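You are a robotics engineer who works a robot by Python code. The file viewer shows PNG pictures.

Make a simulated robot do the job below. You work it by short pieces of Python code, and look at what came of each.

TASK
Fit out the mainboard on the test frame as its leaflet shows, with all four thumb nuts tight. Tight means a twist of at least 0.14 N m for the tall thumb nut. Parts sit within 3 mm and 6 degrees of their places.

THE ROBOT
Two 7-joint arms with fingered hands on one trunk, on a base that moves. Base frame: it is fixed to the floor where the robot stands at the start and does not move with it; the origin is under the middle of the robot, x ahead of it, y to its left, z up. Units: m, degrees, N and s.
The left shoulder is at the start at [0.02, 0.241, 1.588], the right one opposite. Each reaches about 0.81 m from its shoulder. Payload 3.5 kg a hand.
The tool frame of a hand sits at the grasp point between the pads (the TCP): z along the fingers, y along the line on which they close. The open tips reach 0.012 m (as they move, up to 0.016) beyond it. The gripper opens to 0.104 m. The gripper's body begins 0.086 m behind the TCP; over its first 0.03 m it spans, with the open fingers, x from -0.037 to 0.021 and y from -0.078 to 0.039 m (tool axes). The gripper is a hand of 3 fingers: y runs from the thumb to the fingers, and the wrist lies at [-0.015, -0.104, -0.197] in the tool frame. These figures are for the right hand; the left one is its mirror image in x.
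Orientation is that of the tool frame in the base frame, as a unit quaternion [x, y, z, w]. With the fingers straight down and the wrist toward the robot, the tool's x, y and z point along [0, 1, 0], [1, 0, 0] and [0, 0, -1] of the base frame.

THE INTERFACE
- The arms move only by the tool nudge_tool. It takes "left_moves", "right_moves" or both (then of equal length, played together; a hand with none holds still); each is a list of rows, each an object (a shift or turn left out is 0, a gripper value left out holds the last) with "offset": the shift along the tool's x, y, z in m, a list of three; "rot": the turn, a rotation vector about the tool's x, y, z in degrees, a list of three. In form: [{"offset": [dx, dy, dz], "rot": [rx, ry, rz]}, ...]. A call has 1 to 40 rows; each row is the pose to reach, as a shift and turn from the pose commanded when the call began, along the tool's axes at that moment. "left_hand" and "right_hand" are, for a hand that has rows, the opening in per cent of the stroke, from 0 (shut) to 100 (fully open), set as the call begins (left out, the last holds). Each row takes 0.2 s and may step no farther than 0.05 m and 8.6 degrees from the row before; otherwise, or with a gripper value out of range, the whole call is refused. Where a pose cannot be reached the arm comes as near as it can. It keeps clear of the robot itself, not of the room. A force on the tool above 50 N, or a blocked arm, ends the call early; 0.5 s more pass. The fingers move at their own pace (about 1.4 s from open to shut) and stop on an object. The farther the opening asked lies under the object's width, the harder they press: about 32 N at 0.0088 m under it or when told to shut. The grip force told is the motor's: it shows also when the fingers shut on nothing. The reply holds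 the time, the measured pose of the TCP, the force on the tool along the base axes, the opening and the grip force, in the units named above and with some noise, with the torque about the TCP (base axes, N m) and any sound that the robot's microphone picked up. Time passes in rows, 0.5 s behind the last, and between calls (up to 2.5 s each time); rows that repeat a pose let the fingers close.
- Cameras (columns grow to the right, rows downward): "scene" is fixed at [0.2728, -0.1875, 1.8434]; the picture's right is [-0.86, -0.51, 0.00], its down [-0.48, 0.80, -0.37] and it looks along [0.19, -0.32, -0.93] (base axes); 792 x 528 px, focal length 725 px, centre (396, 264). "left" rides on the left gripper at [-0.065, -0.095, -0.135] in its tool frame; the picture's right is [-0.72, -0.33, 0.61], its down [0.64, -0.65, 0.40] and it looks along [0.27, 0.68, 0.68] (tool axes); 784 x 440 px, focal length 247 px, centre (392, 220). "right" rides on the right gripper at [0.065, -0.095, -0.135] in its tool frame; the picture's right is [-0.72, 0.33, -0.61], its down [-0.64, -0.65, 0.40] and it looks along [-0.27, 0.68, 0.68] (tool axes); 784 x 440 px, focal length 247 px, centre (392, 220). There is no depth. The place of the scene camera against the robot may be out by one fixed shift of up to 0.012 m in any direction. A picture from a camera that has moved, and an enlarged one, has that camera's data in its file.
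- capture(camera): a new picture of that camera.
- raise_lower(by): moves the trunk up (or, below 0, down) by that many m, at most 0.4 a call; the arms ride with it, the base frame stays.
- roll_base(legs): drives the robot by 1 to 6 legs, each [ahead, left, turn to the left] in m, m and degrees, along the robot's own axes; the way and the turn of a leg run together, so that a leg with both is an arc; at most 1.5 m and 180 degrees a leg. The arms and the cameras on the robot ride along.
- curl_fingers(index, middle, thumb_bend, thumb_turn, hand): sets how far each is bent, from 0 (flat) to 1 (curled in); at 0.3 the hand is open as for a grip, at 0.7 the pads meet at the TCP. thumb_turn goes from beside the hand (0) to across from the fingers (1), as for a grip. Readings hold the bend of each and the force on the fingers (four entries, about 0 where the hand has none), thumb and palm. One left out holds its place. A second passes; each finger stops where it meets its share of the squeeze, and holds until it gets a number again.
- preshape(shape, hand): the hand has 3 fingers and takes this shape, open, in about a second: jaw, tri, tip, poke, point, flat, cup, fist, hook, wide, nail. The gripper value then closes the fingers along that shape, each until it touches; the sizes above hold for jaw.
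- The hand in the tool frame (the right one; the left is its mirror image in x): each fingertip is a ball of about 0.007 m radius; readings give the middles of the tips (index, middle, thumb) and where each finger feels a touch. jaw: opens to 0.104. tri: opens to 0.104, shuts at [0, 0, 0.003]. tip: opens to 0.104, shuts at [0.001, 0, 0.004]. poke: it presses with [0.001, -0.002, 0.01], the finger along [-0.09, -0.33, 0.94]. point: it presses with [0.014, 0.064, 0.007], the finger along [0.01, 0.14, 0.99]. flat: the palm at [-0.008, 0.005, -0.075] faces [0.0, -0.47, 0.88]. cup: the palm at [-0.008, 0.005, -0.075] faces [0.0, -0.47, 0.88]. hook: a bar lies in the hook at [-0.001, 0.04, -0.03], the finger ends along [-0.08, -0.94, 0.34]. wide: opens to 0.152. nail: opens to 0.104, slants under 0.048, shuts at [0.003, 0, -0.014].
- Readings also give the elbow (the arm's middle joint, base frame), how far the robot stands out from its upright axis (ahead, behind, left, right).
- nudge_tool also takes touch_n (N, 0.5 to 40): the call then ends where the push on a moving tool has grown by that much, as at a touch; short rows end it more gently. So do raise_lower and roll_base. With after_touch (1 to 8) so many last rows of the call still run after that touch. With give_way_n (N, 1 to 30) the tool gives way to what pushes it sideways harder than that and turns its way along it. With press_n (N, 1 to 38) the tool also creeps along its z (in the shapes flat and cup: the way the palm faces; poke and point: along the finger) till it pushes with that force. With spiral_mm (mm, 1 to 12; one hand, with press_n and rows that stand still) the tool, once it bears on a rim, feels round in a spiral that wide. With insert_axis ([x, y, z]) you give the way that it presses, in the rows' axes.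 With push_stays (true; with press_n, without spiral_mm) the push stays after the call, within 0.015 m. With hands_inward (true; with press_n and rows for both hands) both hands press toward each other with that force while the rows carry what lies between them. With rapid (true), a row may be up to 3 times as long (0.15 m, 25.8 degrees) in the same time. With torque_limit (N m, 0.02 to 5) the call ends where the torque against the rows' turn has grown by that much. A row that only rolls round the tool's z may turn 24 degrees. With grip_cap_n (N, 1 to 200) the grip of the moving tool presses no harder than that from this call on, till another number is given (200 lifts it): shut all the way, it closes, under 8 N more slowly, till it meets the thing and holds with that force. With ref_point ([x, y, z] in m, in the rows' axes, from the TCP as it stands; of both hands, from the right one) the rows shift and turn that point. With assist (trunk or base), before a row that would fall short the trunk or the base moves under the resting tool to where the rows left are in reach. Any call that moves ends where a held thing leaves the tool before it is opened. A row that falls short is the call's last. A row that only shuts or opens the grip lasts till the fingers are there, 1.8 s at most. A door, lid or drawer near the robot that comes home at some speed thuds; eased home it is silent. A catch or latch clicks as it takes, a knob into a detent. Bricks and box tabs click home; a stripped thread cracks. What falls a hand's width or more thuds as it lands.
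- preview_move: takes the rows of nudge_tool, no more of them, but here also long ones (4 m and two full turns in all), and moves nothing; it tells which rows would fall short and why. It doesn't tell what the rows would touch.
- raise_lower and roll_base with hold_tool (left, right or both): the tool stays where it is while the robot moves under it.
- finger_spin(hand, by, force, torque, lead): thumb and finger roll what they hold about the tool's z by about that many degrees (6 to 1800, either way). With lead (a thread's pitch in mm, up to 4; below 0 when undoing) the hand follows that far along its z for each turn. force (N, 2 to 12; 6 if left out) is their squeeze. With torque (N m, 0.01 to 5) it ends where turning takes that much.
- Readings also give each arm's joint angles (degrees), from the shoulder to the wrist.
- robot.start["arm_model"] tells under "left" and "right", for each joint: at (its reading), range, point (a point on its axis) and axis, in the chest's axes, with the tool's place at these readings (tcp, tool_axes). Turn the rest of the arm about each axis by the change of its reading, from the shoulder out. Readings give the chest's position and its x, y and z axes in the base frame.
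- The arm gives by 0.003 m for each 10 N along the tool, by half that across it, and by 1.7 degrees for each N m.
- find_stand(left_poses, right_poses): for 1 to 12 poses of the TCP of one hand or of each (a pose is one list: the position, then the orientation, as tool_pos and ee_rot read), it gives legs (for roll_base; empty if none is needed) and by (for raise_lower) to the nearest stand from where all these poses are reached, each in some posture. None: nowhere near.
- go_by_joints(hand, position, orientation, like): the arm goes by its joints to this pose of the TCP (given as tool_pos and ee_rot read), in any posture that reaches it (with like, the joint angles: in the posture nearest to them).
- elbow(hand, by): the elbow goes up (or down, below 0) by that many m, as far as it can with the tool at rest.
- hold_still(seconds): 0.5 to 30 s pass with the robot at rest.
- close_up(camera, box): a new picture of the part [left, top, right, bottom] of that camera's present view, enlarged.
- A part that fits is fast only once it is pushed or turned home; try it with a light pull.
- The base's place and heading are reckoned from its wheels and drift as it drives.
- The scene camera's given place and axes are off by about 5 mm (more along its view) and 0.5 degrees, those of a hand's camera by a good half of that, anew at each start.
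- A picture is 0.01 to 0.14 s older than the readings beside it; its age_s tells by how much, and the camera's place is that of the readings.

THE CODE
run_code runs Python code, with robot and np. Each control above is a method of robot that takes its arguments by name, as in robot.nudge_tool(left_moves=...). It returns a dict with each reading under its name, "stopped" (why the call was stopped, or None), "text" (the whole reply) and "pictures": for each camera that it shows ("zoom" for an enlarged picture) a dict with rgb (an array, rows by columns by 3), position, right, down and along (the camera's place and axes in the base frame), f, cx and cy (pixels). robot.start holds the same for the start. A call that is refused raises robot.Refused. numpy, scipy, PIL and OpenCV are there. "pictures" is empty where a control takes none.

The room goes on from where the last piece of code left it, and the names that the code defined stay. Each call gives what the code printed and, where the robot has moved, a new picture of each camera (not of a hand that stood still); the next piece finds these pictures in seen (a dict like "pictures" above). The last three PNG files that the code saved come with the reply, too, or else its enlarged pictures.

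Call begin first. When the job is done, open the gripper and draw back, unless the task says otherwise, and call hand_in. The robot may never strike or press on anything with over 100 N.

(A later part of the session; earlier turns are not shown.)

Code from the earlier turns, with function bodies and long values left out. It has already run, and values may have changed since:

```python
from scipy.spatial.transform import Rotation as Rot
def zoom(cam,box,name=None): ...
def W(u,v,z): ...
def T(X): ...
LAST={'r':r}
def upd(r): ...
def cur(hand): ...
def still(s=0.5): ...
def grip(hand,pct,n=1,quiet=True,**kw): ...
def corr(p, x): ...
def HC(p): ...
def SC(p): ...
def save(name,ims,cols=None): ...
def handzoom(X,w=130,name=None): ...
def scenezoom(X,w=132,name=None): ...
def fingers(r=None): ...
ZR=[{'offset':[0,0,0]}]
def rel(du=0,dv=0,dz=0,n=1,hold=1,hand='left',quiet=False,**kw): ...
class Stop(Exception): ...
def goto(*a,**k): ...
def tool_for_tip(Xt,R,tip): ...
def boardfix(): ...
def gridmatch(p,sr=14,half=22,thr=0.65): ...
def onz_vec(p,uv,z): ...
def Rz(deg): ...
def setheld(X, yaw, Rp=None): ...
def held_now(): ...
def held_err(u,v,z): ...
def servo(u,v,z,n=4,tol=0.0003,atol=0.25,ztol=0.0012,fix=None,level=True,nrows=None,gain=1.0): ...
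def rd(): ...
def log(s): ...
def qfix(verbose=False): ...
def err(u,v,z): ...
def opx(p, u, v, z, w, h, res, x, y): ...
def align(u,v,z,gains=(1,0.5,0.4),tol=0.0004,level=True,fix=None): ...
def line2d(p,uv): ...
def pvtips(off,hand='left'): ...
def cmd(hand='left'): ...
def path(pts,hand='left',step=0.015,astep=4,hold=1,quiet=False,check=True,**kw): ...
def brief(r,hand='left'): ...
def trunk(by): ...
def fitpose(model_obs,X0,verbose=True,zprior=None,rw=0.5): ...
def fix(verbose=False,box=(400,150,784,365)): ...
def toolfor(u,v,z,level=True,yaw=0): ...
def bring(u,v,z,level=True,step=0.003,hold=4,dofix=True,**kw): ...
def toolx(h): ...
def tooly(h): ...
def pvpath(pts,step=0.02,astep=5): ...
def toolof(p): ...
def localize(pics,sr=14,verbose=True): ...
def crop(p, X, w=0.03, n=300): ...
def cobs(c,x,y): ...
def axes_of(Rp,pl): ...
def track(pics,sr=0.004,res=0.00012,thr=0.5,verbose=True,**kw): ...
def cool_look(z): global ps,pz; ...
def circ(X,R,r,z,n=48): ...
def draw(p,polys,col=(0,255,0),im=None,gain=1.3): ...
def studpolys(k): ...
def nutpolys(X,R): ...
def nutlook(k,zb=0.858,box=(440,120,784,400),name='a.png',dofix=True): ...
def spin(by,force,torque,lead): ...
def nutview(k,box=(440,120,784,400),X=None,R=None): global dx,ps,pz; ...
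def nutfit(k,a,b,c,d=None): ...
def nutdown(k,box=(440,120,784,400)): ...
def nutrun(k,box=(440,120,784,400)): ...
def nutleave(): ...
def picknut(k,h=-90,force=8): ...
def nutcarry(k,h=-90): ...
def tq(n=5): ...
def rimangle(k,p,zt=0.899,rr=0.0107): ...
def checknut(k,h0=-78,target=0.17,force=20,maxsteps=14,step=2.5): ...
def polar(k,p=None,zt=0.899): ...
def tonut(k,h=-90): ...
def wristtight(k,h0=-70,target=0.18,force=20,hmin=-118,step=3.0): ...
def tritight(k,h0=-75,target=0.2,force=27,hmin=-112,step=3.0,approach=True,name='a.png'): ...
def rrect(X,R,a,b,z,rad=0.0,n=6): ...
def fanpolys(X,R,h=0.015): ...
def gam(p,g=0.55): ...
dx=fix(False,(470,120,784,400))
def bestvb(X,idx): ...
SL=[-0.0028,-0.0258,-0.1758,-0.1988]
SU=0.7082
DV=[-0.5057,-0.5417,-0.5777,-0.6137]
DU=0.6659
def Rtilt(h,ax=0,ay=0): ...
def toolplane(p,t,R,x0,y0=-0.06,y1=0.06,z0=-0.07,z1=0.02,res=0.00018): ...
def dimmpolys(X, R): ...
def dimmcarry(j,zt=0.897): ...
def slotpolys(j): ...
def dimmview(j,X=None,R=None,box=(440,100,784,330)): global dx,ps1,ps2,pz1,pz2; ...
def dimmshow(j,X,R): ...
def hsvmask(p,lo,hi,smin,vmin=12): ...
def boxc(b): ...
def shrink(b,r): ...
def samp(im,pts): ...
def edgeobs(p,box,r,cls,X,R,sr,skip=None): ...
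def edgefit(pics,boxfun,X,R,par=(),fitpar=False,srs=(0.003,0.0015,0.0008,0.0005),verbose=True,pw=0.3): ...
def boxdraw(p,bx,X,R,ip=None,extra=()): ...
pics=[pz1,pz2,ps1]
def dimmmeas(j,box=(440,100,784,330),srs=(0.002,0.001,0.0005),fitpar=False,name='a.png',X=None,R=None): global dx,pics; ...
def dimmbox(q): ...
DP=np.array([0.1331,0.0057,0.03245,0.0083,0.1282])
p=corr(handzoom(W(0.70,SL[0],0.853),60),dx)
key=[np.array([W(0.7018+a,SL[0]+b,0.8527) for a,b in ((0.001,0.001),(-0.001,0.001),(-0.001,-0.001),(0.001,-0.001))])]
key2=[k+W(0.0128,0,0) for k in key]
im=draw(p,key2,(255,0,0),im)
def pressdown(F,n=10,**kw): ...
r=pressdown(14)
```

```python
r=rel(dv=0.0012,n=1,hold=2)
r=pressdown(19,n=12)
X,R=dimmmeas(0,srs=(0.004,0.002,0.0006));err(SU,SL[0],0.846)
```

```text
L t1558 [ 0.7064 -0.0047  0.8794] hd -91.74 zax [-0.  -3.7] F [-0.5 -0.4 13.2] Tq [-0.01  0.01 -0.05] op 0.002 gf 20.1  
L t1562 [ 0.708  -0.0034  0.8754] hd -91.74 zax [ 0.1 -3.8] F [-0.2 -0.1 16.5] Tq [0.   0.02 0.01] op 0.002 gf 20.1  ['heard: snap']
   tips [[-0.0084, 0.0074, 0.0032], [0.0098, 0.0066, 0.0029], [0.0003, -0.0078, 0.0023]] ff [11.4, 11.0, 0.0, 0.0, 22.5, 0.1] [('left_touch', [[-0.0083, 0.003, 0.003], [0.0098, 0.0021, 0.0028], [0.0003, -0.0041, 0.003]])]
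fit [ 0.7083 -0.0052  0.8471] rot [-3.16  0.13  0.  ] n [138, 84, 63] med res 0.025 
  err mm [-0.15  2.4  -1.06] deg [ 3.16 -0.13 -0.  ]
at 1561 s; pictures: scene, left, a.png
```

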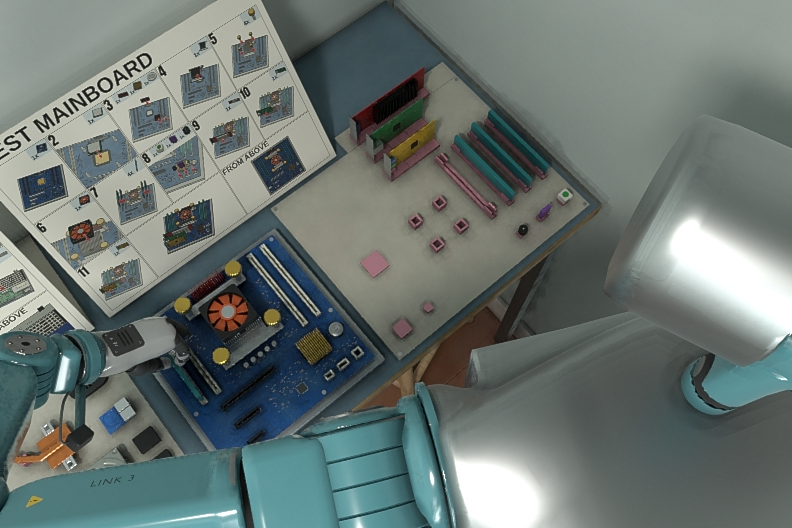

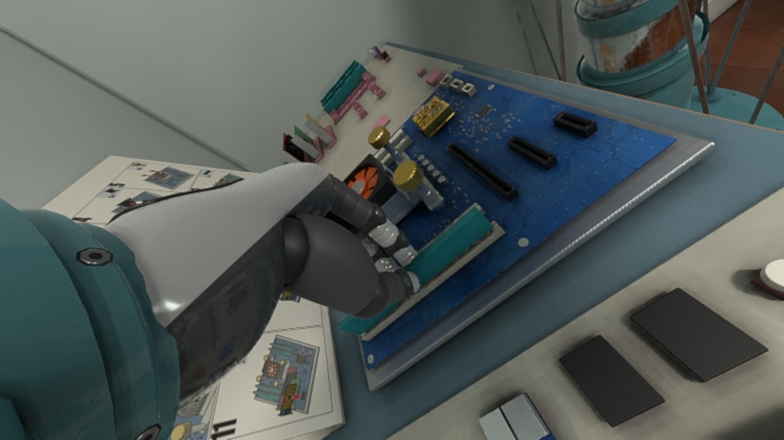

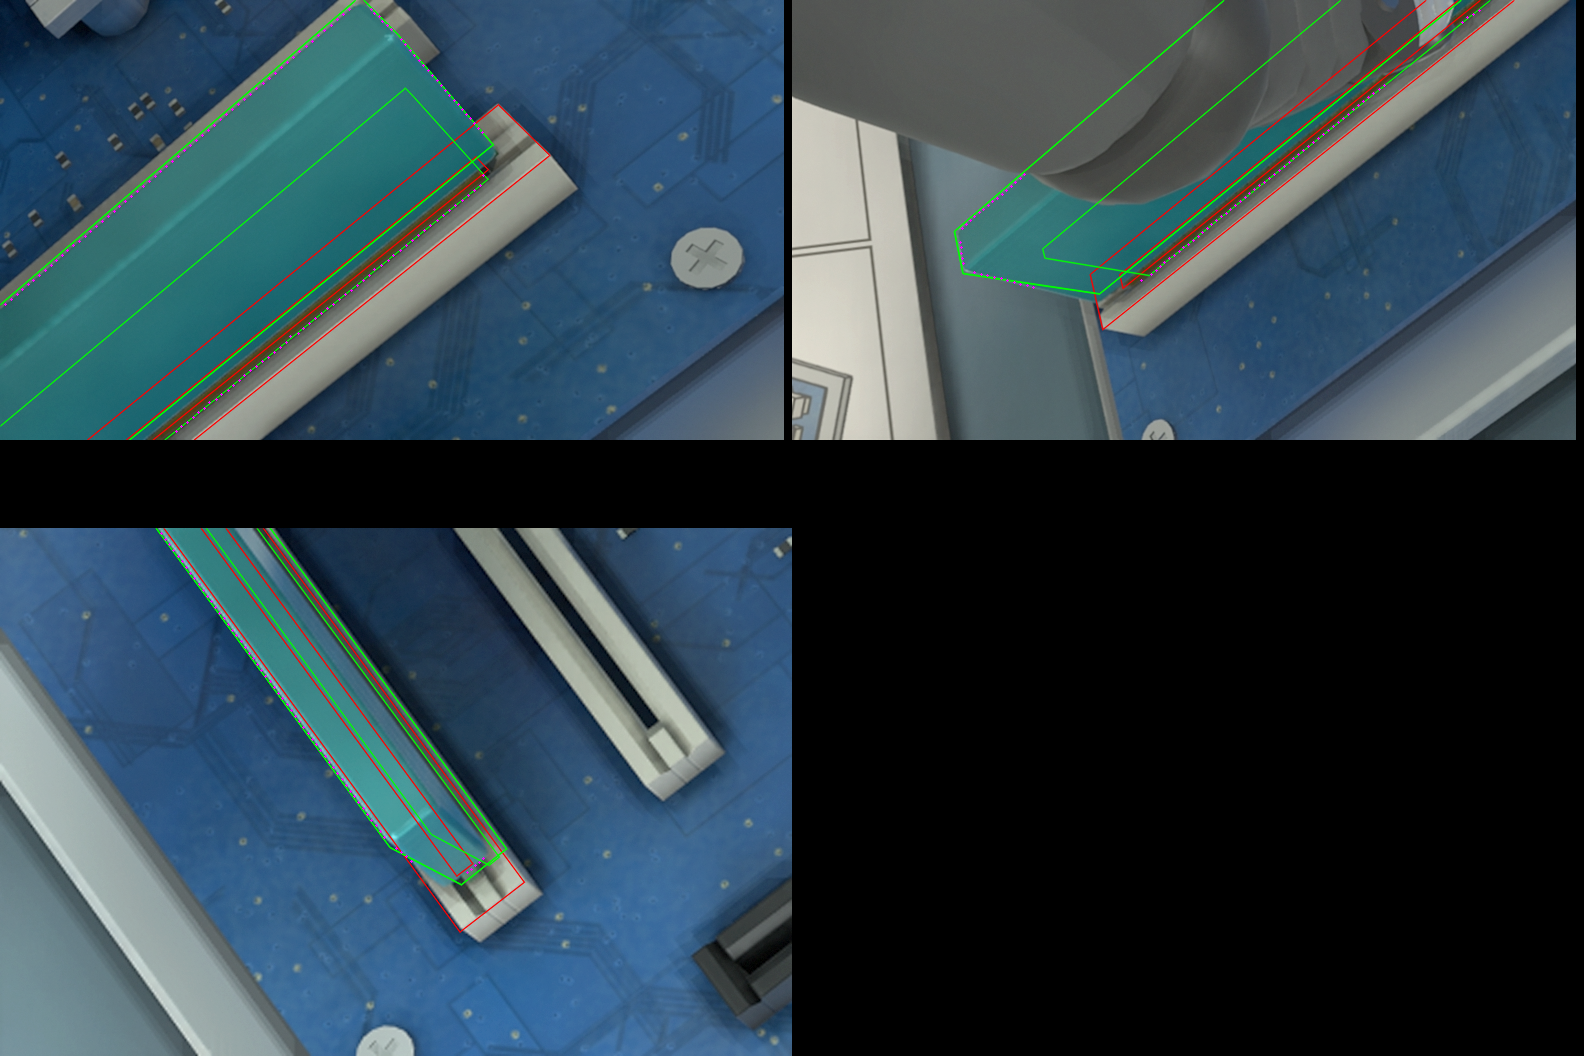

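```python
r=still(0.5);brief(r)
r=grip('left',9,n=4,quiet=False);fingers()
r=rel(dz=0.02,n=5,hold=1,touch_n=4);fingers()
def dimmseated(j,name='a.png'):
    global dx,pics
    dx=fix(False,(440,100,784,330));X=W(SU,SL[j],0.847)
    pics=[corr(handzoom(X+W(-0.055,0,0.008),110),dx),corr(handzoom(X+W(0.05,0,0.008),130),dx),scenezoom(X+W(-0.055,0,0.012),60)]
    X,R,_=edgefit(pics,lambda q:dimmbox(q)[:2],X,np.eye(3),DP,srs=(0.0015,0.001,0.0005))
    save(name,[boxdraw(p,dimmbox(DP)[:1],X,R,i,slotpolys(j)) for i,p in enumerate(pics)],2)
dimmseated(0)
```

```text
L t1562 [ 0.7081 -0.0032  0.8754] hd -91.74 zax [-0.  -3.8] F [-0.3 -0.1 15.6] Tq [0.03 0.01 0.  ] op 0.002 gf 19.6  
L t1564 [ 0.7083 -0.0032  0.8767] hd -91.74 zax [-0.  -3.8] F [ 0.5  0.4 -0.5] Tq [ 0.01  0.   -0.02] op 0.0087 gf 0.1  
   tips [[-0.0086, 0.0111, 0.0032], [0.0094, 0.011, 0.0038], [-0.0002, -0.0141, 0.003]] ff [0.1, 0.0, 0.0, 0.1, 0.1, 0.0] []
L t1566 [ 0.7079 -0.0038  0.889 ] hd -91.83 zax [-0.5 -3.4] F [-0.7 -0.1 -0.2] Tq [-0.02  0.    0.01] op 0.0088 gf 0.1  
   tips [[-0.0086, 0.0111, 0.0032], [0.0094, 0.011, 0.0038], [-0.0002, -0.0141, 0.003]] ff [0.0, 0.0, 0.0, 0.1, 0.1, 0.1] []
fit [ 0.7085 -0.0029  0.8474] rot [-0.17 -0.04  0.03] n [141, 88, 72] med res 0.015
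at 1566 s; pictures: scene, left, a.png
```

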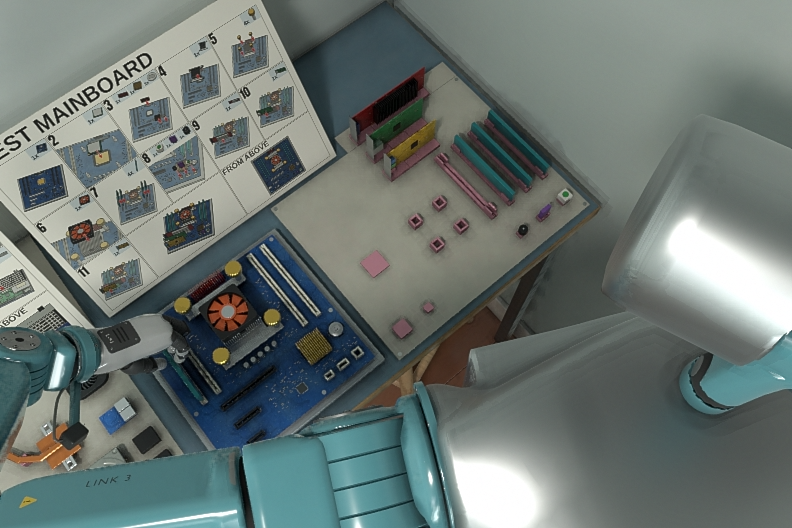

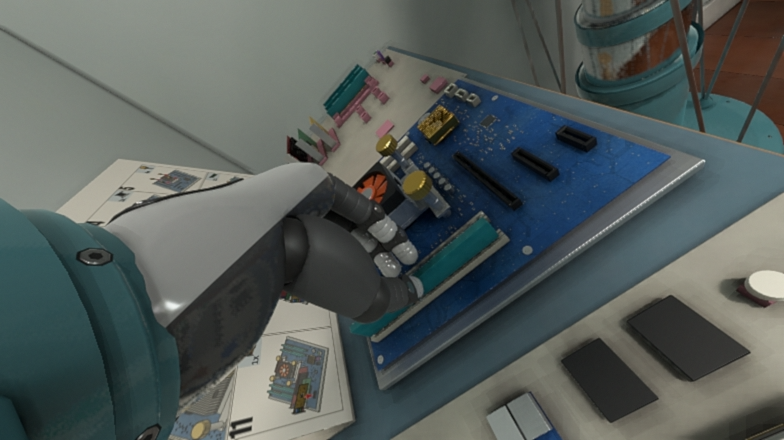

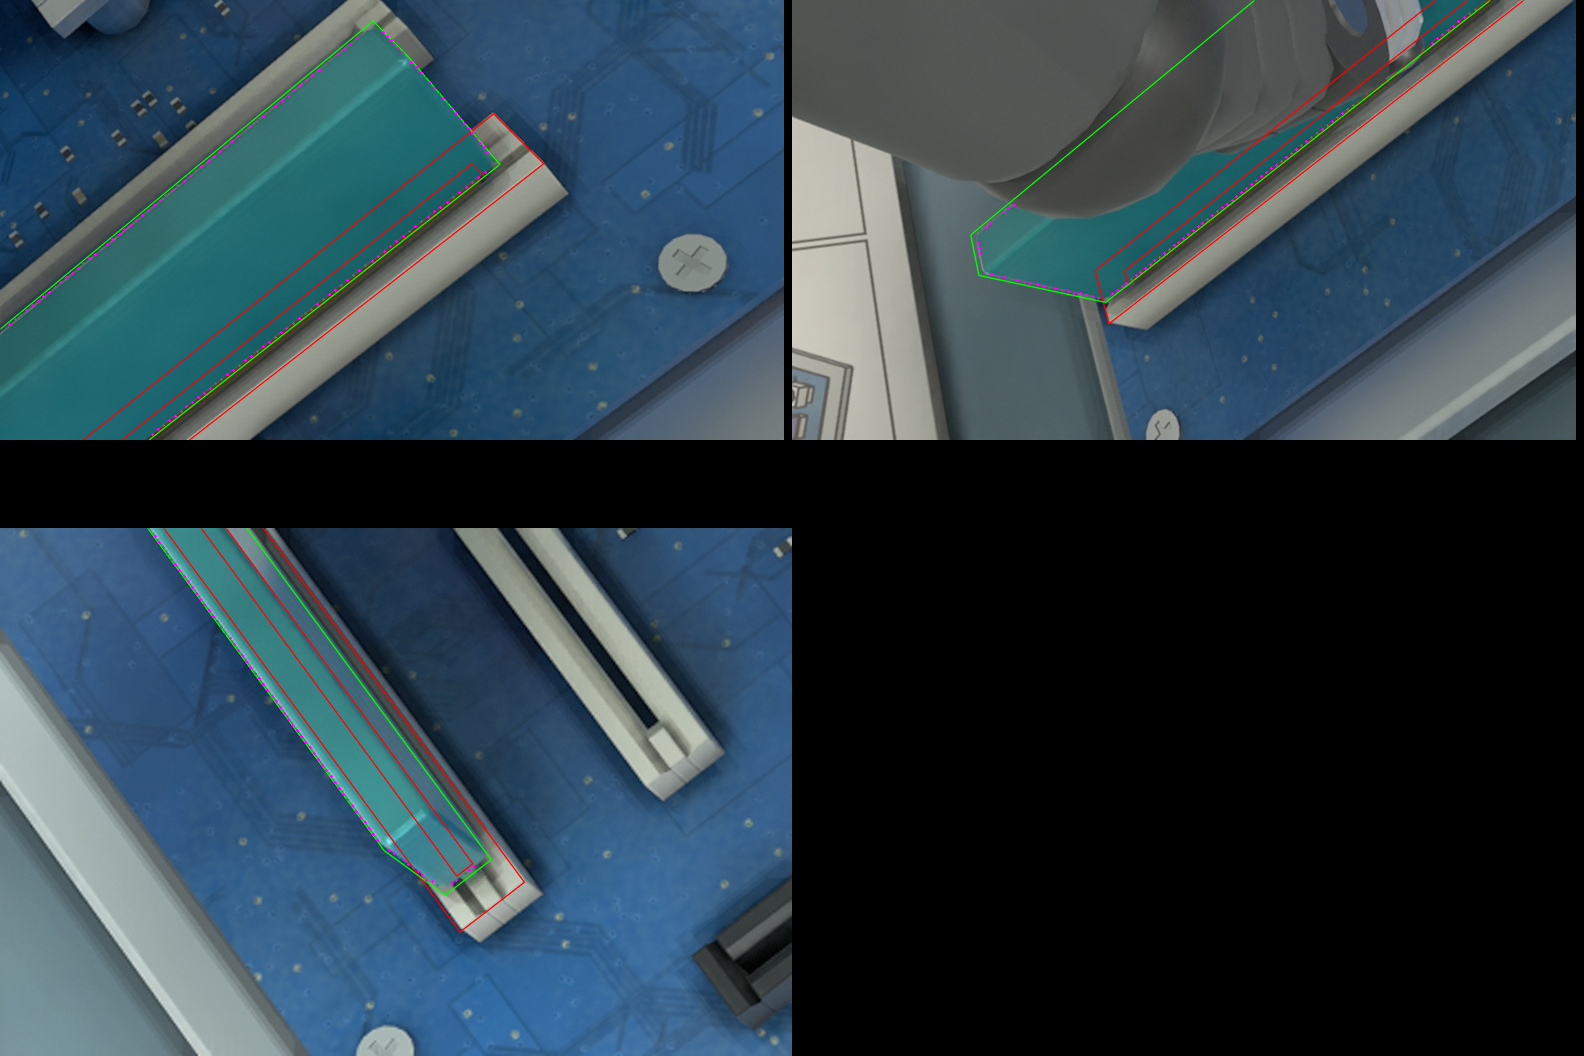

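```python
def dimmpick(i,z=0.8568,dv=0.0008,op=8.5):
    p=T(cmd()[0]);v=DV[i]+dv
    r=path([(p[0],p[1],0.93,None,0.012),(p[0],p[1]-0.02,0.94,-90,0.012)],hold=0,quiet=True)
    grip('left',12,n=2);grip('left',op,n=2)
    r=path([(DU,-0.36,0.94,-90,0.025),(DU,v,0.94,-90,0.025),(DU,v,0.875,-90,0.01)],hold=3);fingers()
    r=path([(DU,v,z,-90,0.0025)],hold=3,touch_n=2.5);fingers();assert not r['stopped']
    r=upd(robot.nudge_tool(left_moves=ZR*6,left_hand=0,grip_cap_n=14));brief(r);fingers()
    r=rel(dz=0.006,n=4,hold=1,touch_n=6,quiet=True);assert not r['stopped']
    r=rel(dz=0.022,n=7,hold=2,touch_n=6);fingers();assert not r['stopped']
    t,R=cur('left')
    p=HC(zoom('left',[310,180,540,360]));save('b.png',draw(gam(p,0.7),dimmpolys(W(DU,DV[i],t[2]+0.002),np.eye(3)),gain=1.1))
dimmpick(1)
```

```text
L t1575 [ 0.6658 -0.5413  0.8755] hd -89.87 zax [ 0.  -0.1] F [ 0.  -0.7 -0.4] Tq [-0.02 -0.04  0.02] op 0.0107 gf 0.1  
   tips [[-0.0079, 0.0109, 0.0045], [0.0087, 0.0114, 0.0041], [0.0001, -0.013, 0.0025]] ff [0.0, 0.1, 0.0, 0.0, 0.0, 0.0] []
L t1578 [ 0.6664 -0.5407  0.8575] hd -89.87 zax [ 0.  -0.1] F [0.9 0.1 0.1] Tq [-0.03 -0.01 -0.01] op 0.0107 gf 0.0  
   tips [[-0.0079, 0.0109, 0.0045], [0.0087, 0.0114, 0.0041], [0.0001, -0.013, 0.0025]] ff [0.0, 0.0, 0.0, 0.1, 0.0, 0.0] []
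L t1579 [ 0.6665 -0.5407  0.8574] hd -89.87 zax [ 0.  -0.1] F [-0.1  0.2  0.4] Tq [-0.02 -0.02 -0.01] op 0.0038 gf 14.3  
   tips [[-0.0085, 0.0082, 0.0043], [0.0078, 0.0083, 0.0029], [0.0, -0.0073, 0.0018]] ff [5.8, 6.0, 0.0, 0.0, 11.6, 0.0] [('left_touch', [[-0.0077, 0.0027, 0.0038], [0.0079, 0.0037, 0.0027], [0.0, -0.0025, 0.002]])]
L t1582 [ 0.6665 -0.5392  0.8843] hd -89.87 zax [ 0.  -0.1] F [-0.3 -0.2 -0.8] Tq [-0.04  0.02 -0.01] op 0.0038 gf 14.3  
   tips [[-0.0085, 0.0082, 0.0043], [0.0078, 0.0083, 0.0029], [0.0, -0.0073, 0.0018]] ff [5.6, 6.0, 0.0, 0.1, 11.6, 0.0] [('left_touch', [[-0.0092, 0.0034, 0.0039], [0.0082, 0.0026, 0.0026], [-0.0003, -0.003, 0.002]])]
at 1583 s; pictures: scene, left, b.png
```

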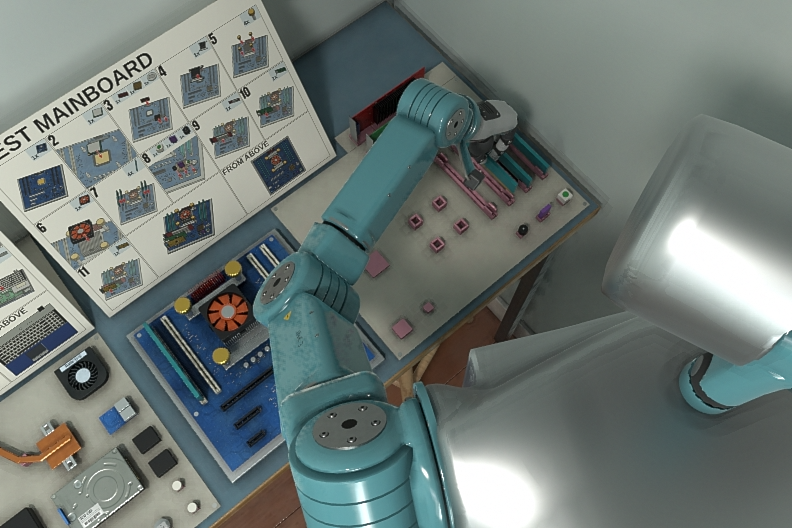

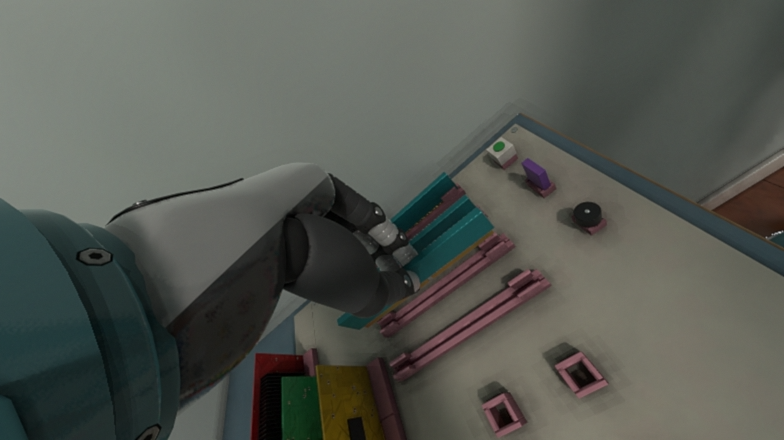

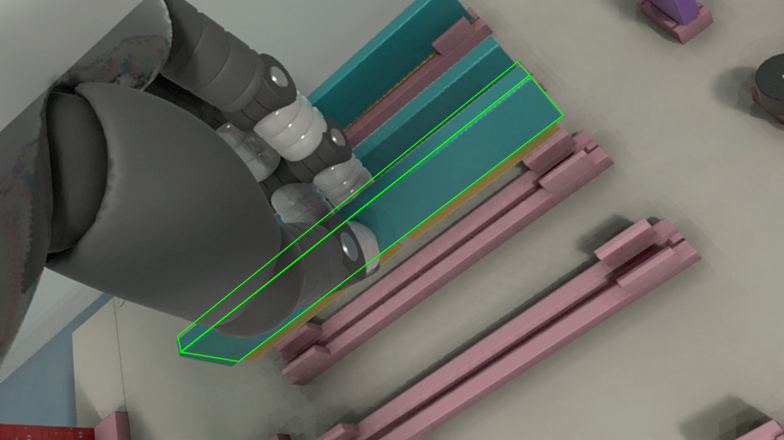

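```python
dimmcarry(1,0.899)
def dimmfirst(j):
    fix(False,(440,100,784,330));t,Rt=LAST['true']
    X,R=dimmmeas(j,X=t+W(0,0.001,-0.032),R=Rot.from_rotvec(np.radians(W(2,0,0.5))).as_matrix(),srs=(0.004,0.003,0.0015,0.0008,0.0005))
    print('TCP',T(LAST['true'][0]));return X,R
X,R=dimmfirst(1)
```

```text
L t1593 [ 0.7071 -0.0252  0.9007] hd -89.87 zax [ 0.  -0.1] F [-0.8 -0.9 -0.7] Tq [-0.02  0.02  0.  ] op 0.0025 gf 14.0  
   tips [[-0.0086, 0.0067, 0.0039], [0.0078, 0.0083, 0.0029], [-0.0001, -0.008, 0.0028]] ff [5.5, 6.0, 0.1, 0.0, 11.5, 0.0] [('left_touch', [[-0.0096, 0.0016, 0.0025], [0.0086, 0.0029, 0.0026], [-0.0001, -0.0034, 0.0033]])]
fit [ 0.707  -0.0236  0.8675] rot [ 2.24  0.84 -2.61] n [192, 128, 66] med res 0.041 
TCP [ 0.7079 -0.0249  0.9008]
at 1593 s; pictures: scene, left, a.png
```

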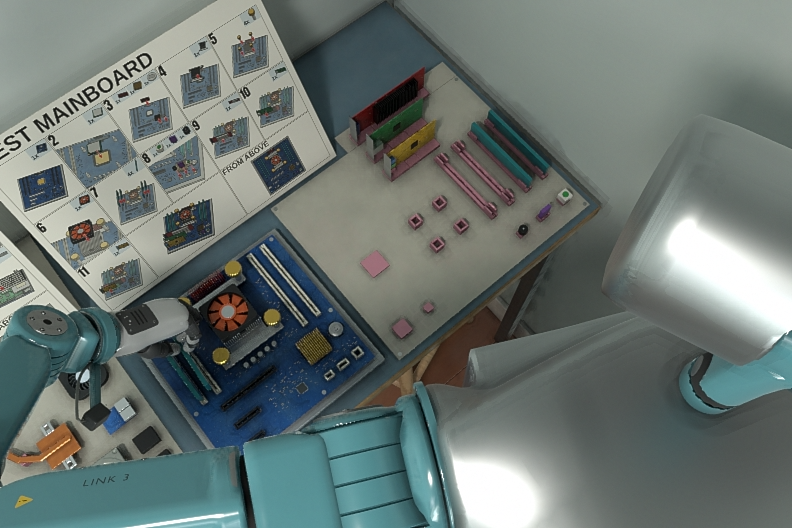

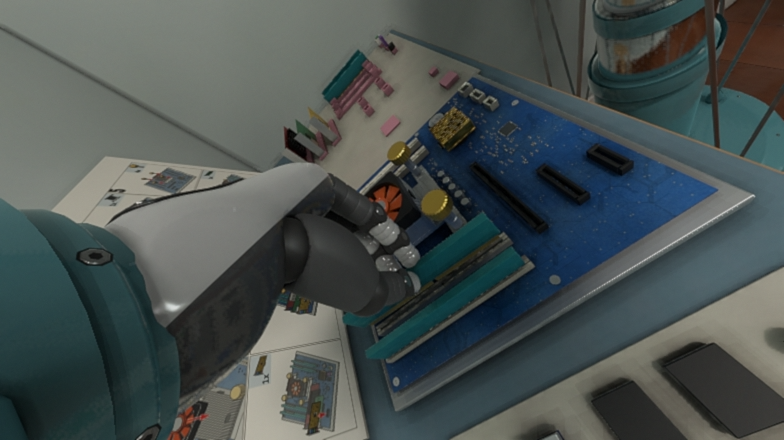

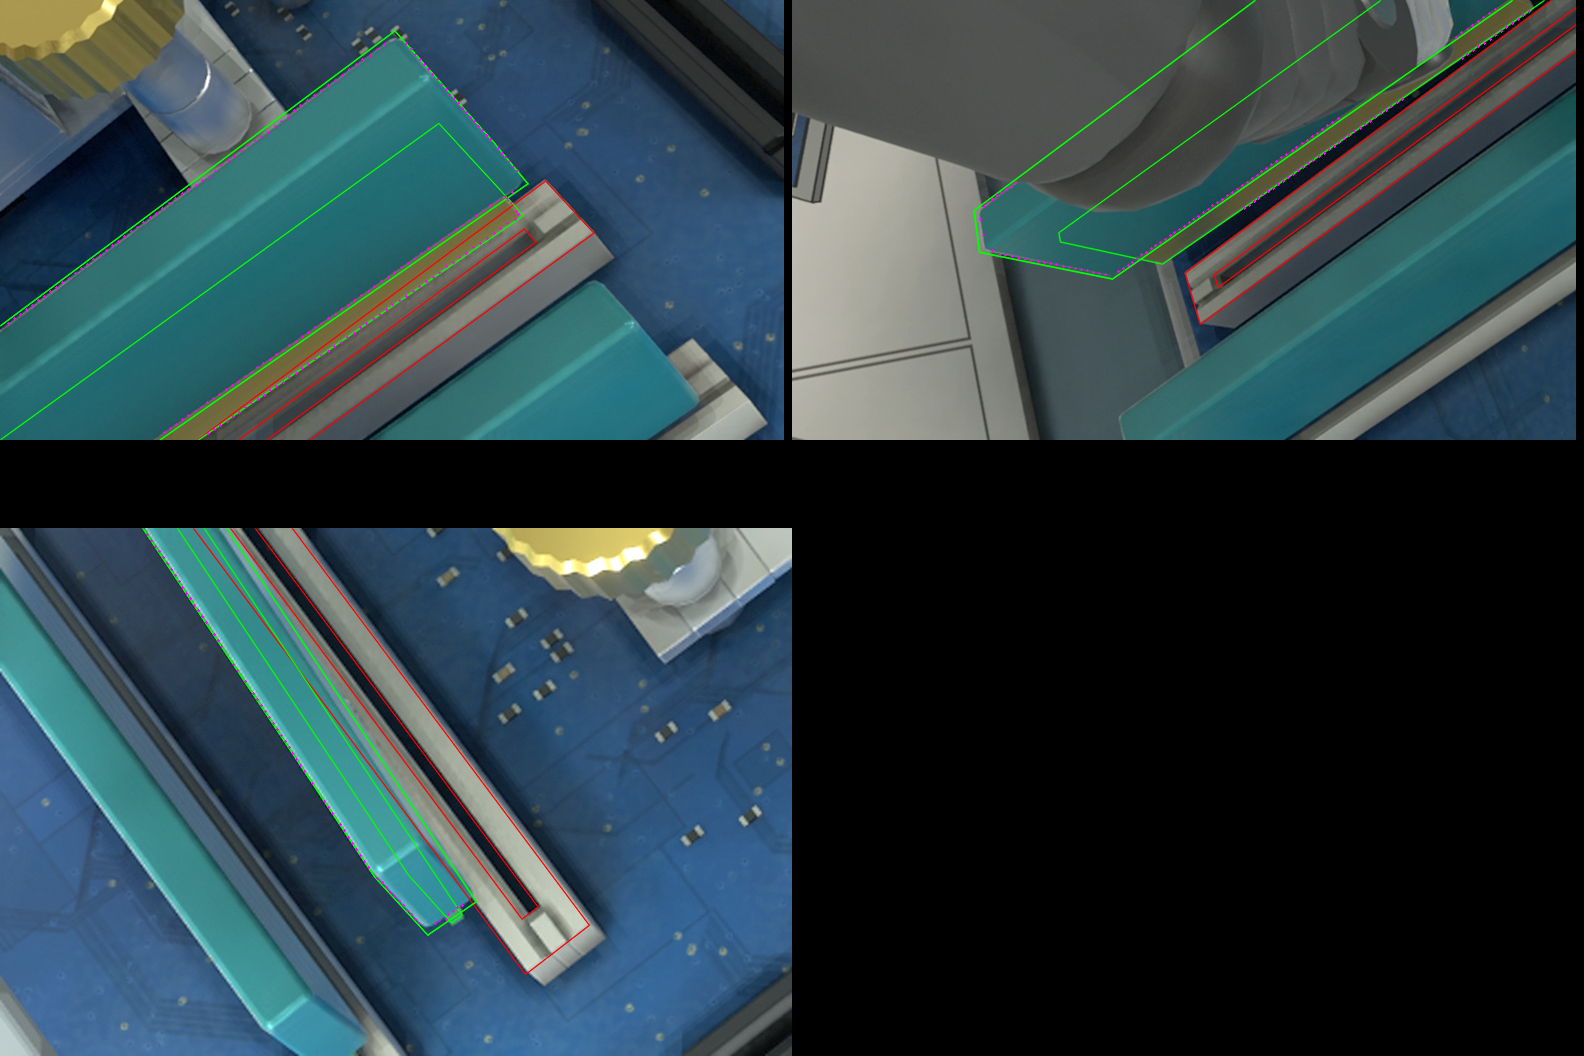

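```python
SU=0.7083
def dimmdown(j):
    for it in range(3):
        r=bring(SU,SL[j],0.8565,level=True,hold=4,dofix=False,touch_n=3,quiet=True)
        X,R=dimmmeas(j);e,ea=err(SU,SL[j],0.8565)
        if abs(e[0])<0.0006 and abs(e[1])<0.0007 and abs(ea[2])<0.4 and abs(ea[1])<0.6 and abs(ea[0])<1.5: break
    r=bring(SU,SL[j],0.8495,level=False,step=0.001,hold=2,dofix=False,touch_n=3.0)
    r=still(0.5);brief(r);fingers()
    X,R=dimmmeas(j);return err(SU,SL[j],0.8524)
e,ea=dimmdown(1)
```

```text
fit [ 0.7089 -0.0268  0.8559] rot [ 0.48 -0.22  1.11] n [197, 150, 68] med res 0.050 
  err mm [-0.59  0.98  0.59] deg [-0.48  0.22 -1.11]
fit [ 0.7078 -0.0265  0.8559] rot [0.21 0.08 0.07] n [194, 162, 68] med res 0.042 
  err mm [0.46 0.66 0.56] deg [-0.21 -0.08 -0.07]
L t1598 [ 0.7095 -0.0257  0.8869] hd -88.37 zax [ 0.6 -2.5] F [-0.1 -0.3  0.5] Tq [ 0.01 -0.01  0.01] op 0.0032 gf 13.6 TOUCH stopped in row 6 ( 
L t1598 [ 0.7095 -0.0257  0.887 ] hd -88.37 zax [ 0.6 -2.5] F [ 0.2 -0.2 -0.1] Tq [-0.01  0.01 -0.02] op 0.0032 gf 14.5  
   tips [[-0.0082, 0.007, 0.0028], [0.0078, 0.0083, 0.0029], [0.0005, -0.0079, 0.0022]] ff [5.6, 6.0, 0.0, 0.1, 11.9, 0.0] [('left_touch', [[-0.0087, 0.0029, 0.0026], [0.0079, 0.0027, 0.0031], [0.0004, -0.0026, 0.0023]])]
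fit [ 0.7087 -0.0259  0.8533] rot [-0.21  0.31  0.02] n [198, 151, 70] med res 0.017 
  err mm [-0.37  0.11 -0.89] deg [ 0.21 -0.31 -0.02]
at 1598 s; pictures: scene, left, a.png
```

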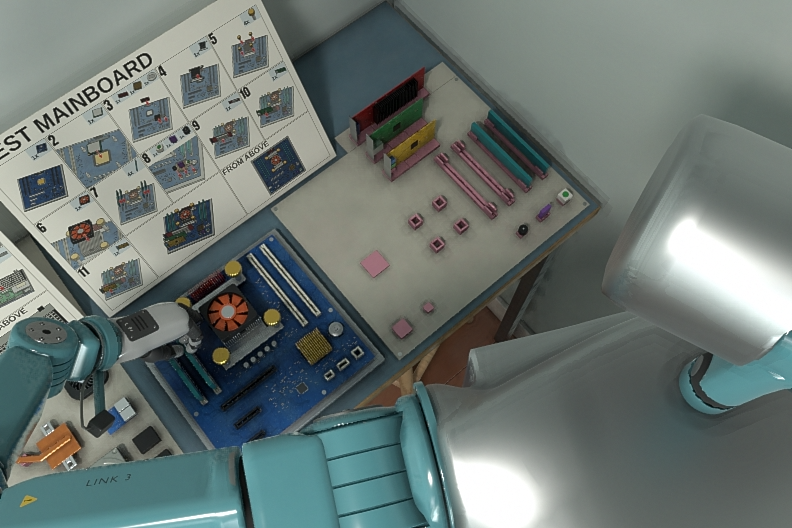

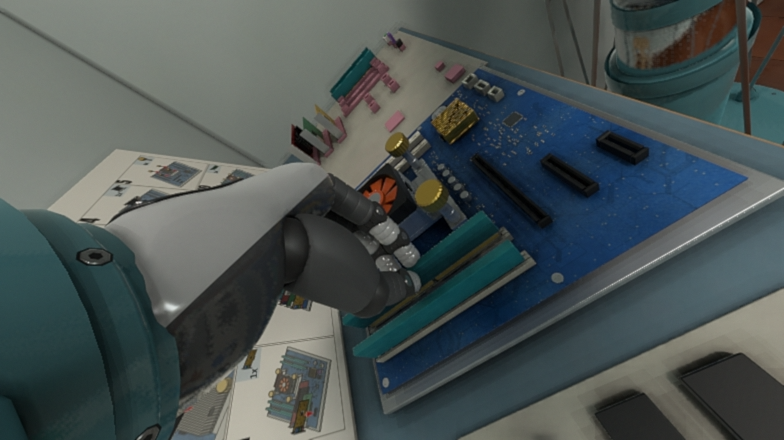

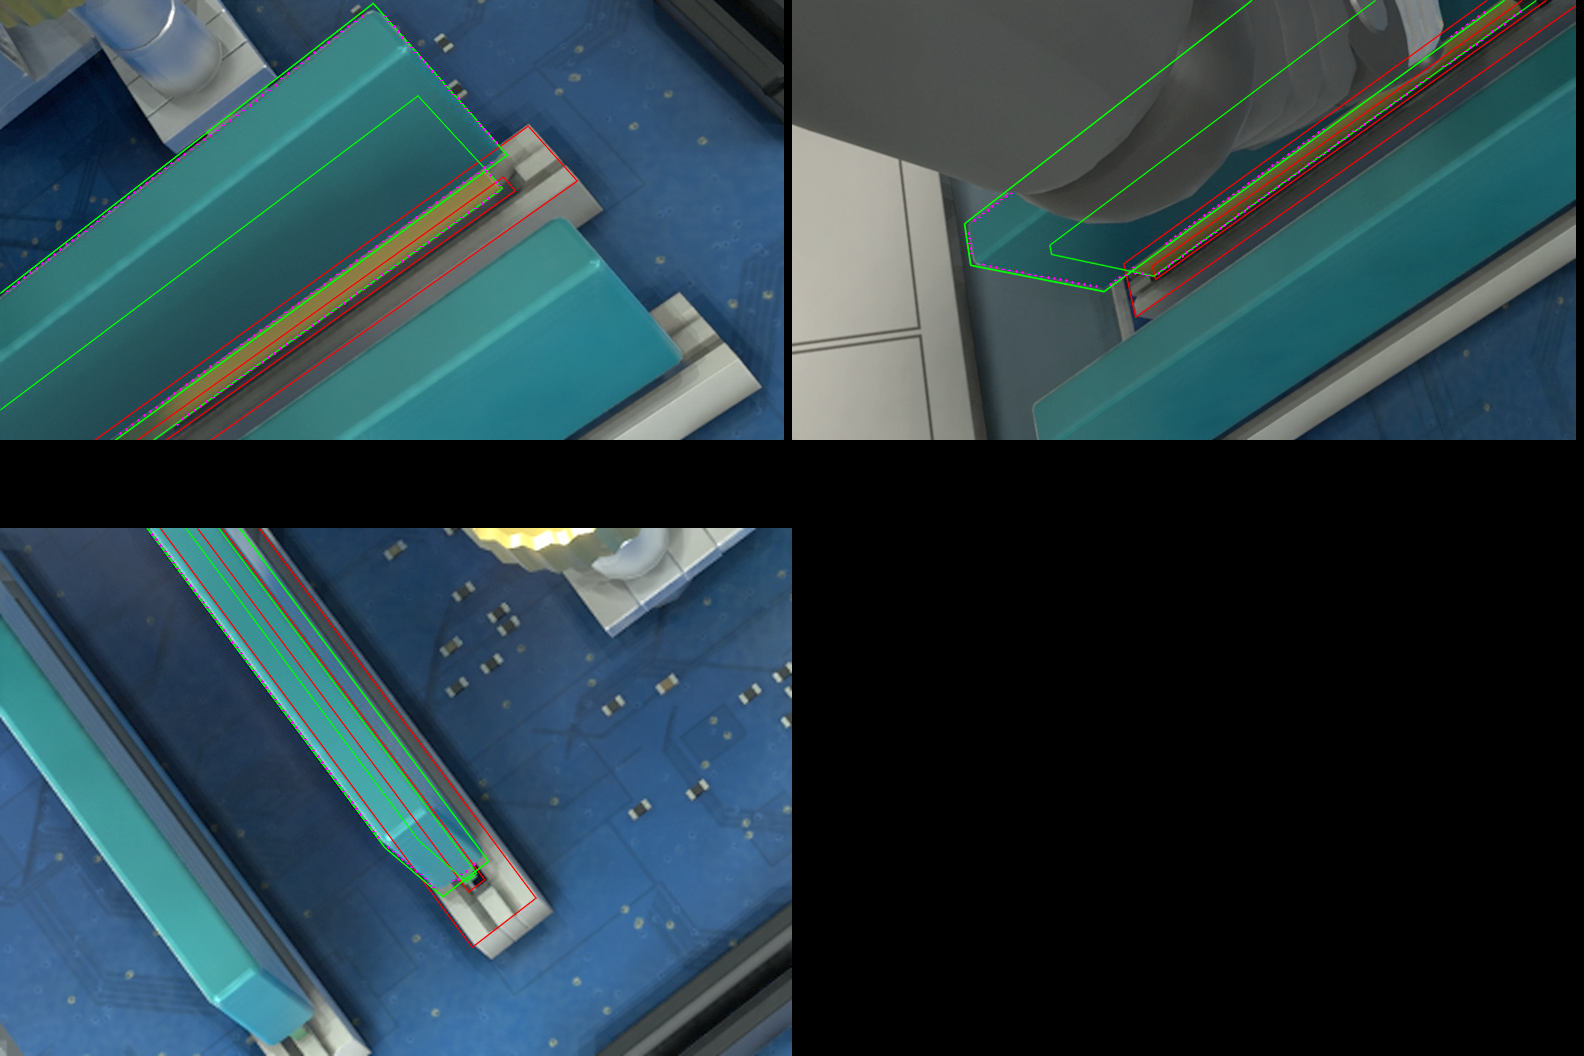

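```python
r=pressdown(7,n=6)
r=upd(robot.nudge_tool(left_moves=ZR*3,left_hand=0,grip_cap_n=19));brief(r);fingers()
X,R=dimmmeas(1,srs=(0.003,0.0015,0.0006));e,ea=err(SU,SL[1],0.8524)
if abs(ea[0])<3 and abs(e[1])<0.0006:
    r=pressdown(19,n=14)
    X,R=dimmmeas(1,srs=(0.004,0.002,0.0006));err(SU,SL[1],0.8474)
```

```text
L t1599 [ 0.7086 -0.0261  0.885 ] hd -88.49 zax [ 0.7 -2.6] F [-0.9 -0.1  6.5] Tq [ 0.03  0.02 -0.04] op 0.0033 gf 14.4  
   tips [[-0.0082, 0.007, 0.0028], [0.0078, 0.0083, 0.0029], [0.0005, -0.0079, 0.0022]] ff [6.2, 6.5, 0.0, 0.1, 12.8, 0.0] [('left_touch', [[-0.009, 0.0031, 0.0027], [0.0086, 0.0032, 0.0029], [0.0, -0.0032, 0.0036]])]
L t1600 [ 0.7085 -0.0258  0.8847] hd -88.49 zax [ 0.7 -2.6] F [-1.2  0.4  5.3] Tq [ 0.03  0.01 -0.01] op 0.004 gf 19.1  
   tips [[-0.0086, 0.007, 0.0027], [0.0092, 0.0085, 0.0032], [0.001, -0.0081, 0.0019]] ff [8.0, 9.2, 0.0, 0.0, 17.2, 0.1] [('left_touch', [[-0.0076, 0.0034, 0.0026], [0.0092, 0.0035, 0.0025], [-0.0003, -0.0029, 0.0024]])]
fit [ 0.7087 -0.0259  0.8526] rot [0.7  0.21 0.02] n [190, 165, 71] med res 0.033 
  err mm [-0.39  0.06 -0.2 ] deg [-0.7  -0.21 -0.02]
L t1603 [ 0.7081 -0.0297  0.8814] hd -88.62 zax [ 0.6 -2.7] F [-2.2 -0.3 18. ] Tq [-0.01 -0.01 -0.07] op 0.0046 gf 18.5  
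   tips [[-0.0079, 0.0072, 0.004], [0.0092, 0.0085, 0.0032], [0.0, -0.007, 0.0016]] ff [9.3, 10.7, 0.0, 0.0, 21.3, 0.0] [('left_touch', [[-0.0081, 0.0041, 0.003], [0.0087, 0.0043, 0.0025], [0.0, -0.0024, 0.0026]])]
fit [ 0.7086 -0.026   0.8503] rot [ 6.08 -0.81  0.17] n [187, 168, 63] med res 0.042 
  err mm [-0.32  0.17 -2.93] deg [-6.08  0.81 -0.17]
at 1603 s; pictures: scene, left, a.png
```

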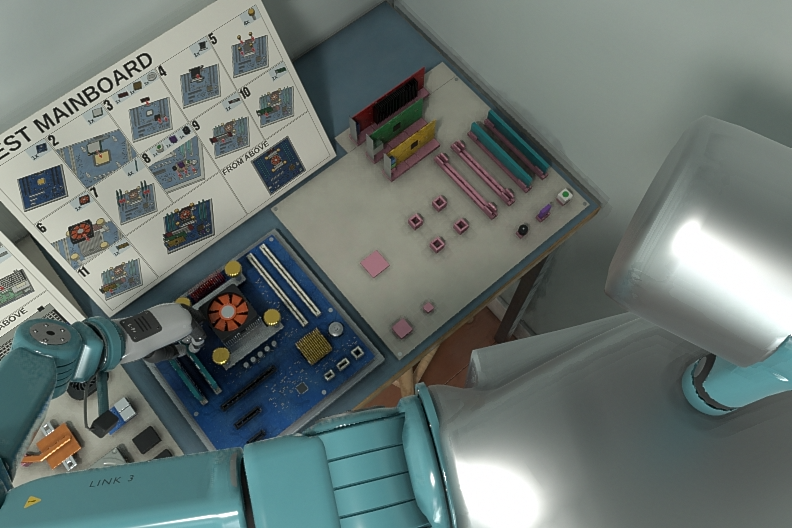

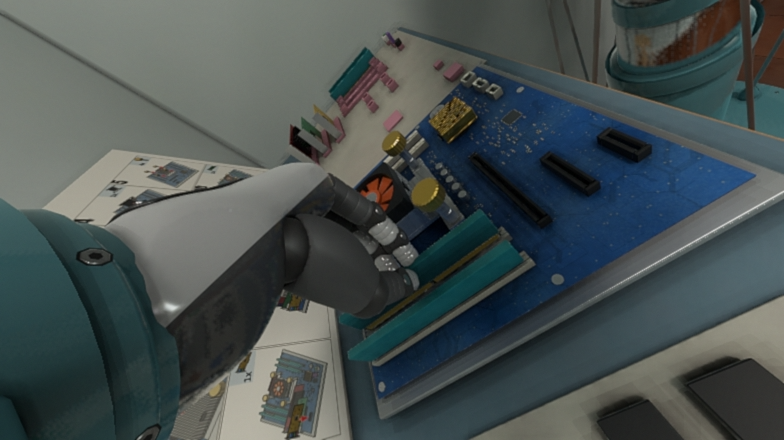

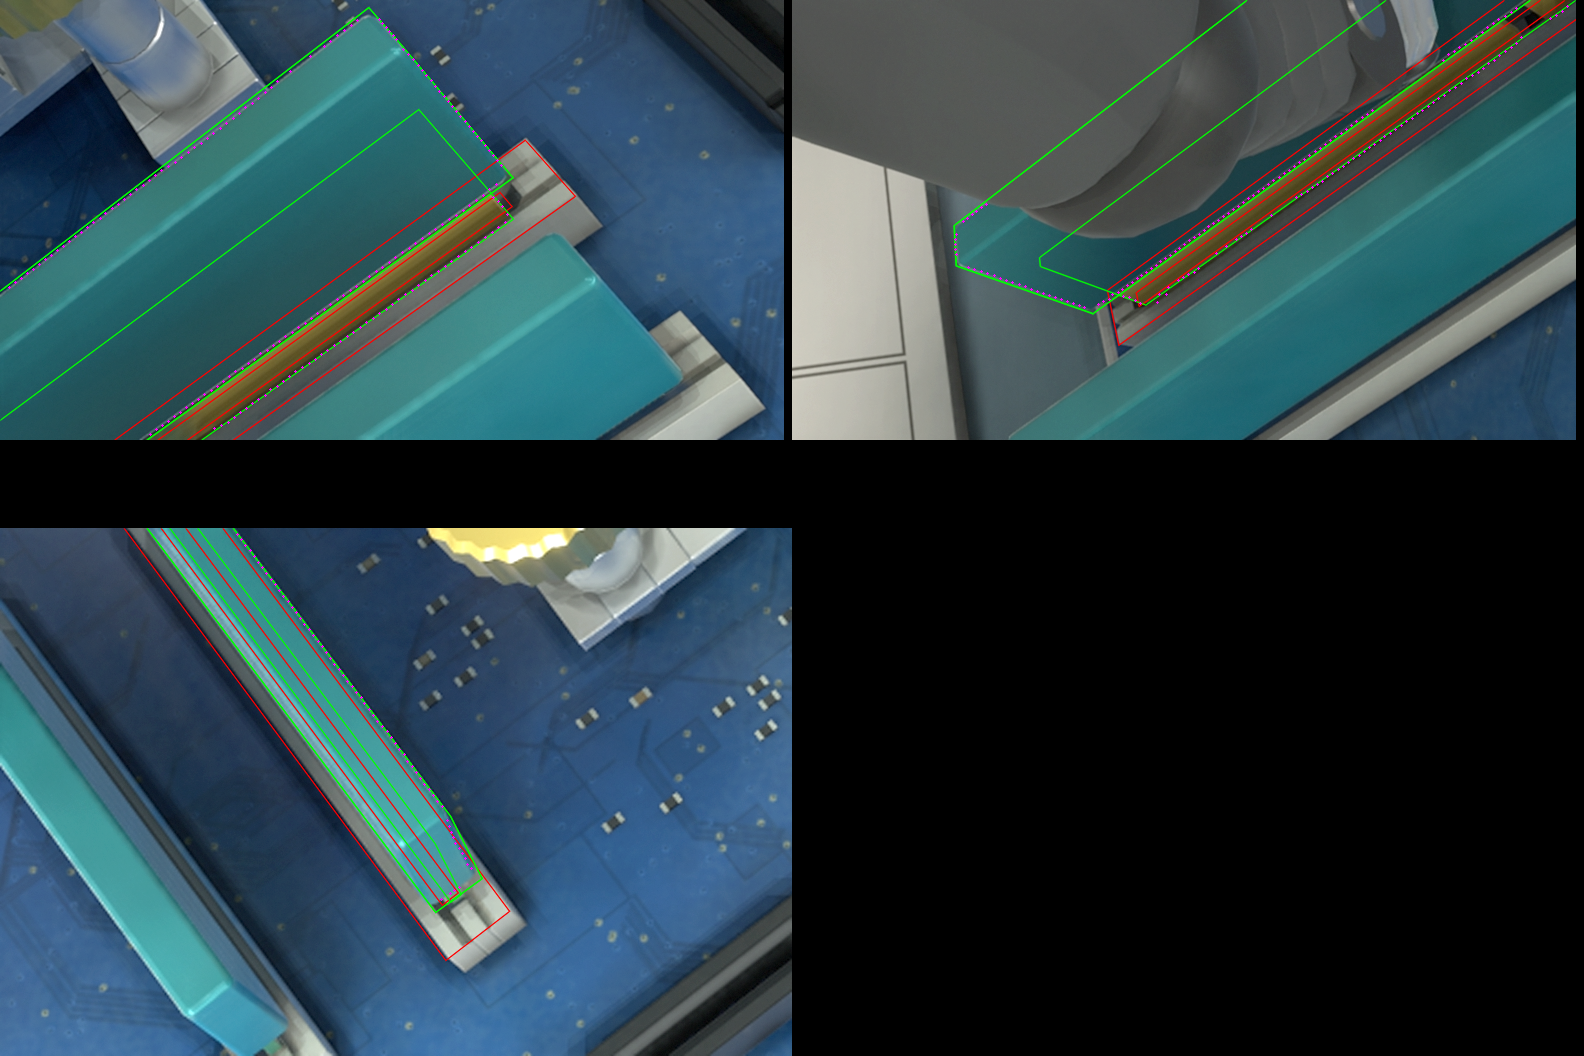

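```python
r=rel(dv=0.0035,n=3,hold=2);fingers()
X,R=dimmmeas(1,srs=(0.004,0.002,0.0006));e,ea=err(SU,SL[1],0.8474)
```

```text
L t1604 [ 0.7097 -0.0248  0.8817] hd -88.49 zax [ 0.7 -2.9] F [-3.5 -1.4 17.9] Tq [-0.06 -0.01 -0.03] op 0.0047 gf 19.0  
   tips [[-0.0079, 0.0072, 0.004], [0.0092, 0.0085, 0.0032], [0.0, -0.007, 0.0016]] ff [9.7, 11.7, 0.0, 0.0, 19.9, 0.0] [('left_touch', [[-0.0079, 0.0026, 0.003], [0.0085, 0.0048, 0.0031], [0.0005, -0.0018, 0.002]])]
fit [ 0.7085 -0.026   0.8504] rot [-1.18 -0.61  0.04] n [175, 82, 69] med res 0.053 
  err mm [-0.25  0.22 -3.04] deg [ 1.18  0.61 -0.04]
at 1604 s; pictures: scene, left, a.png
```

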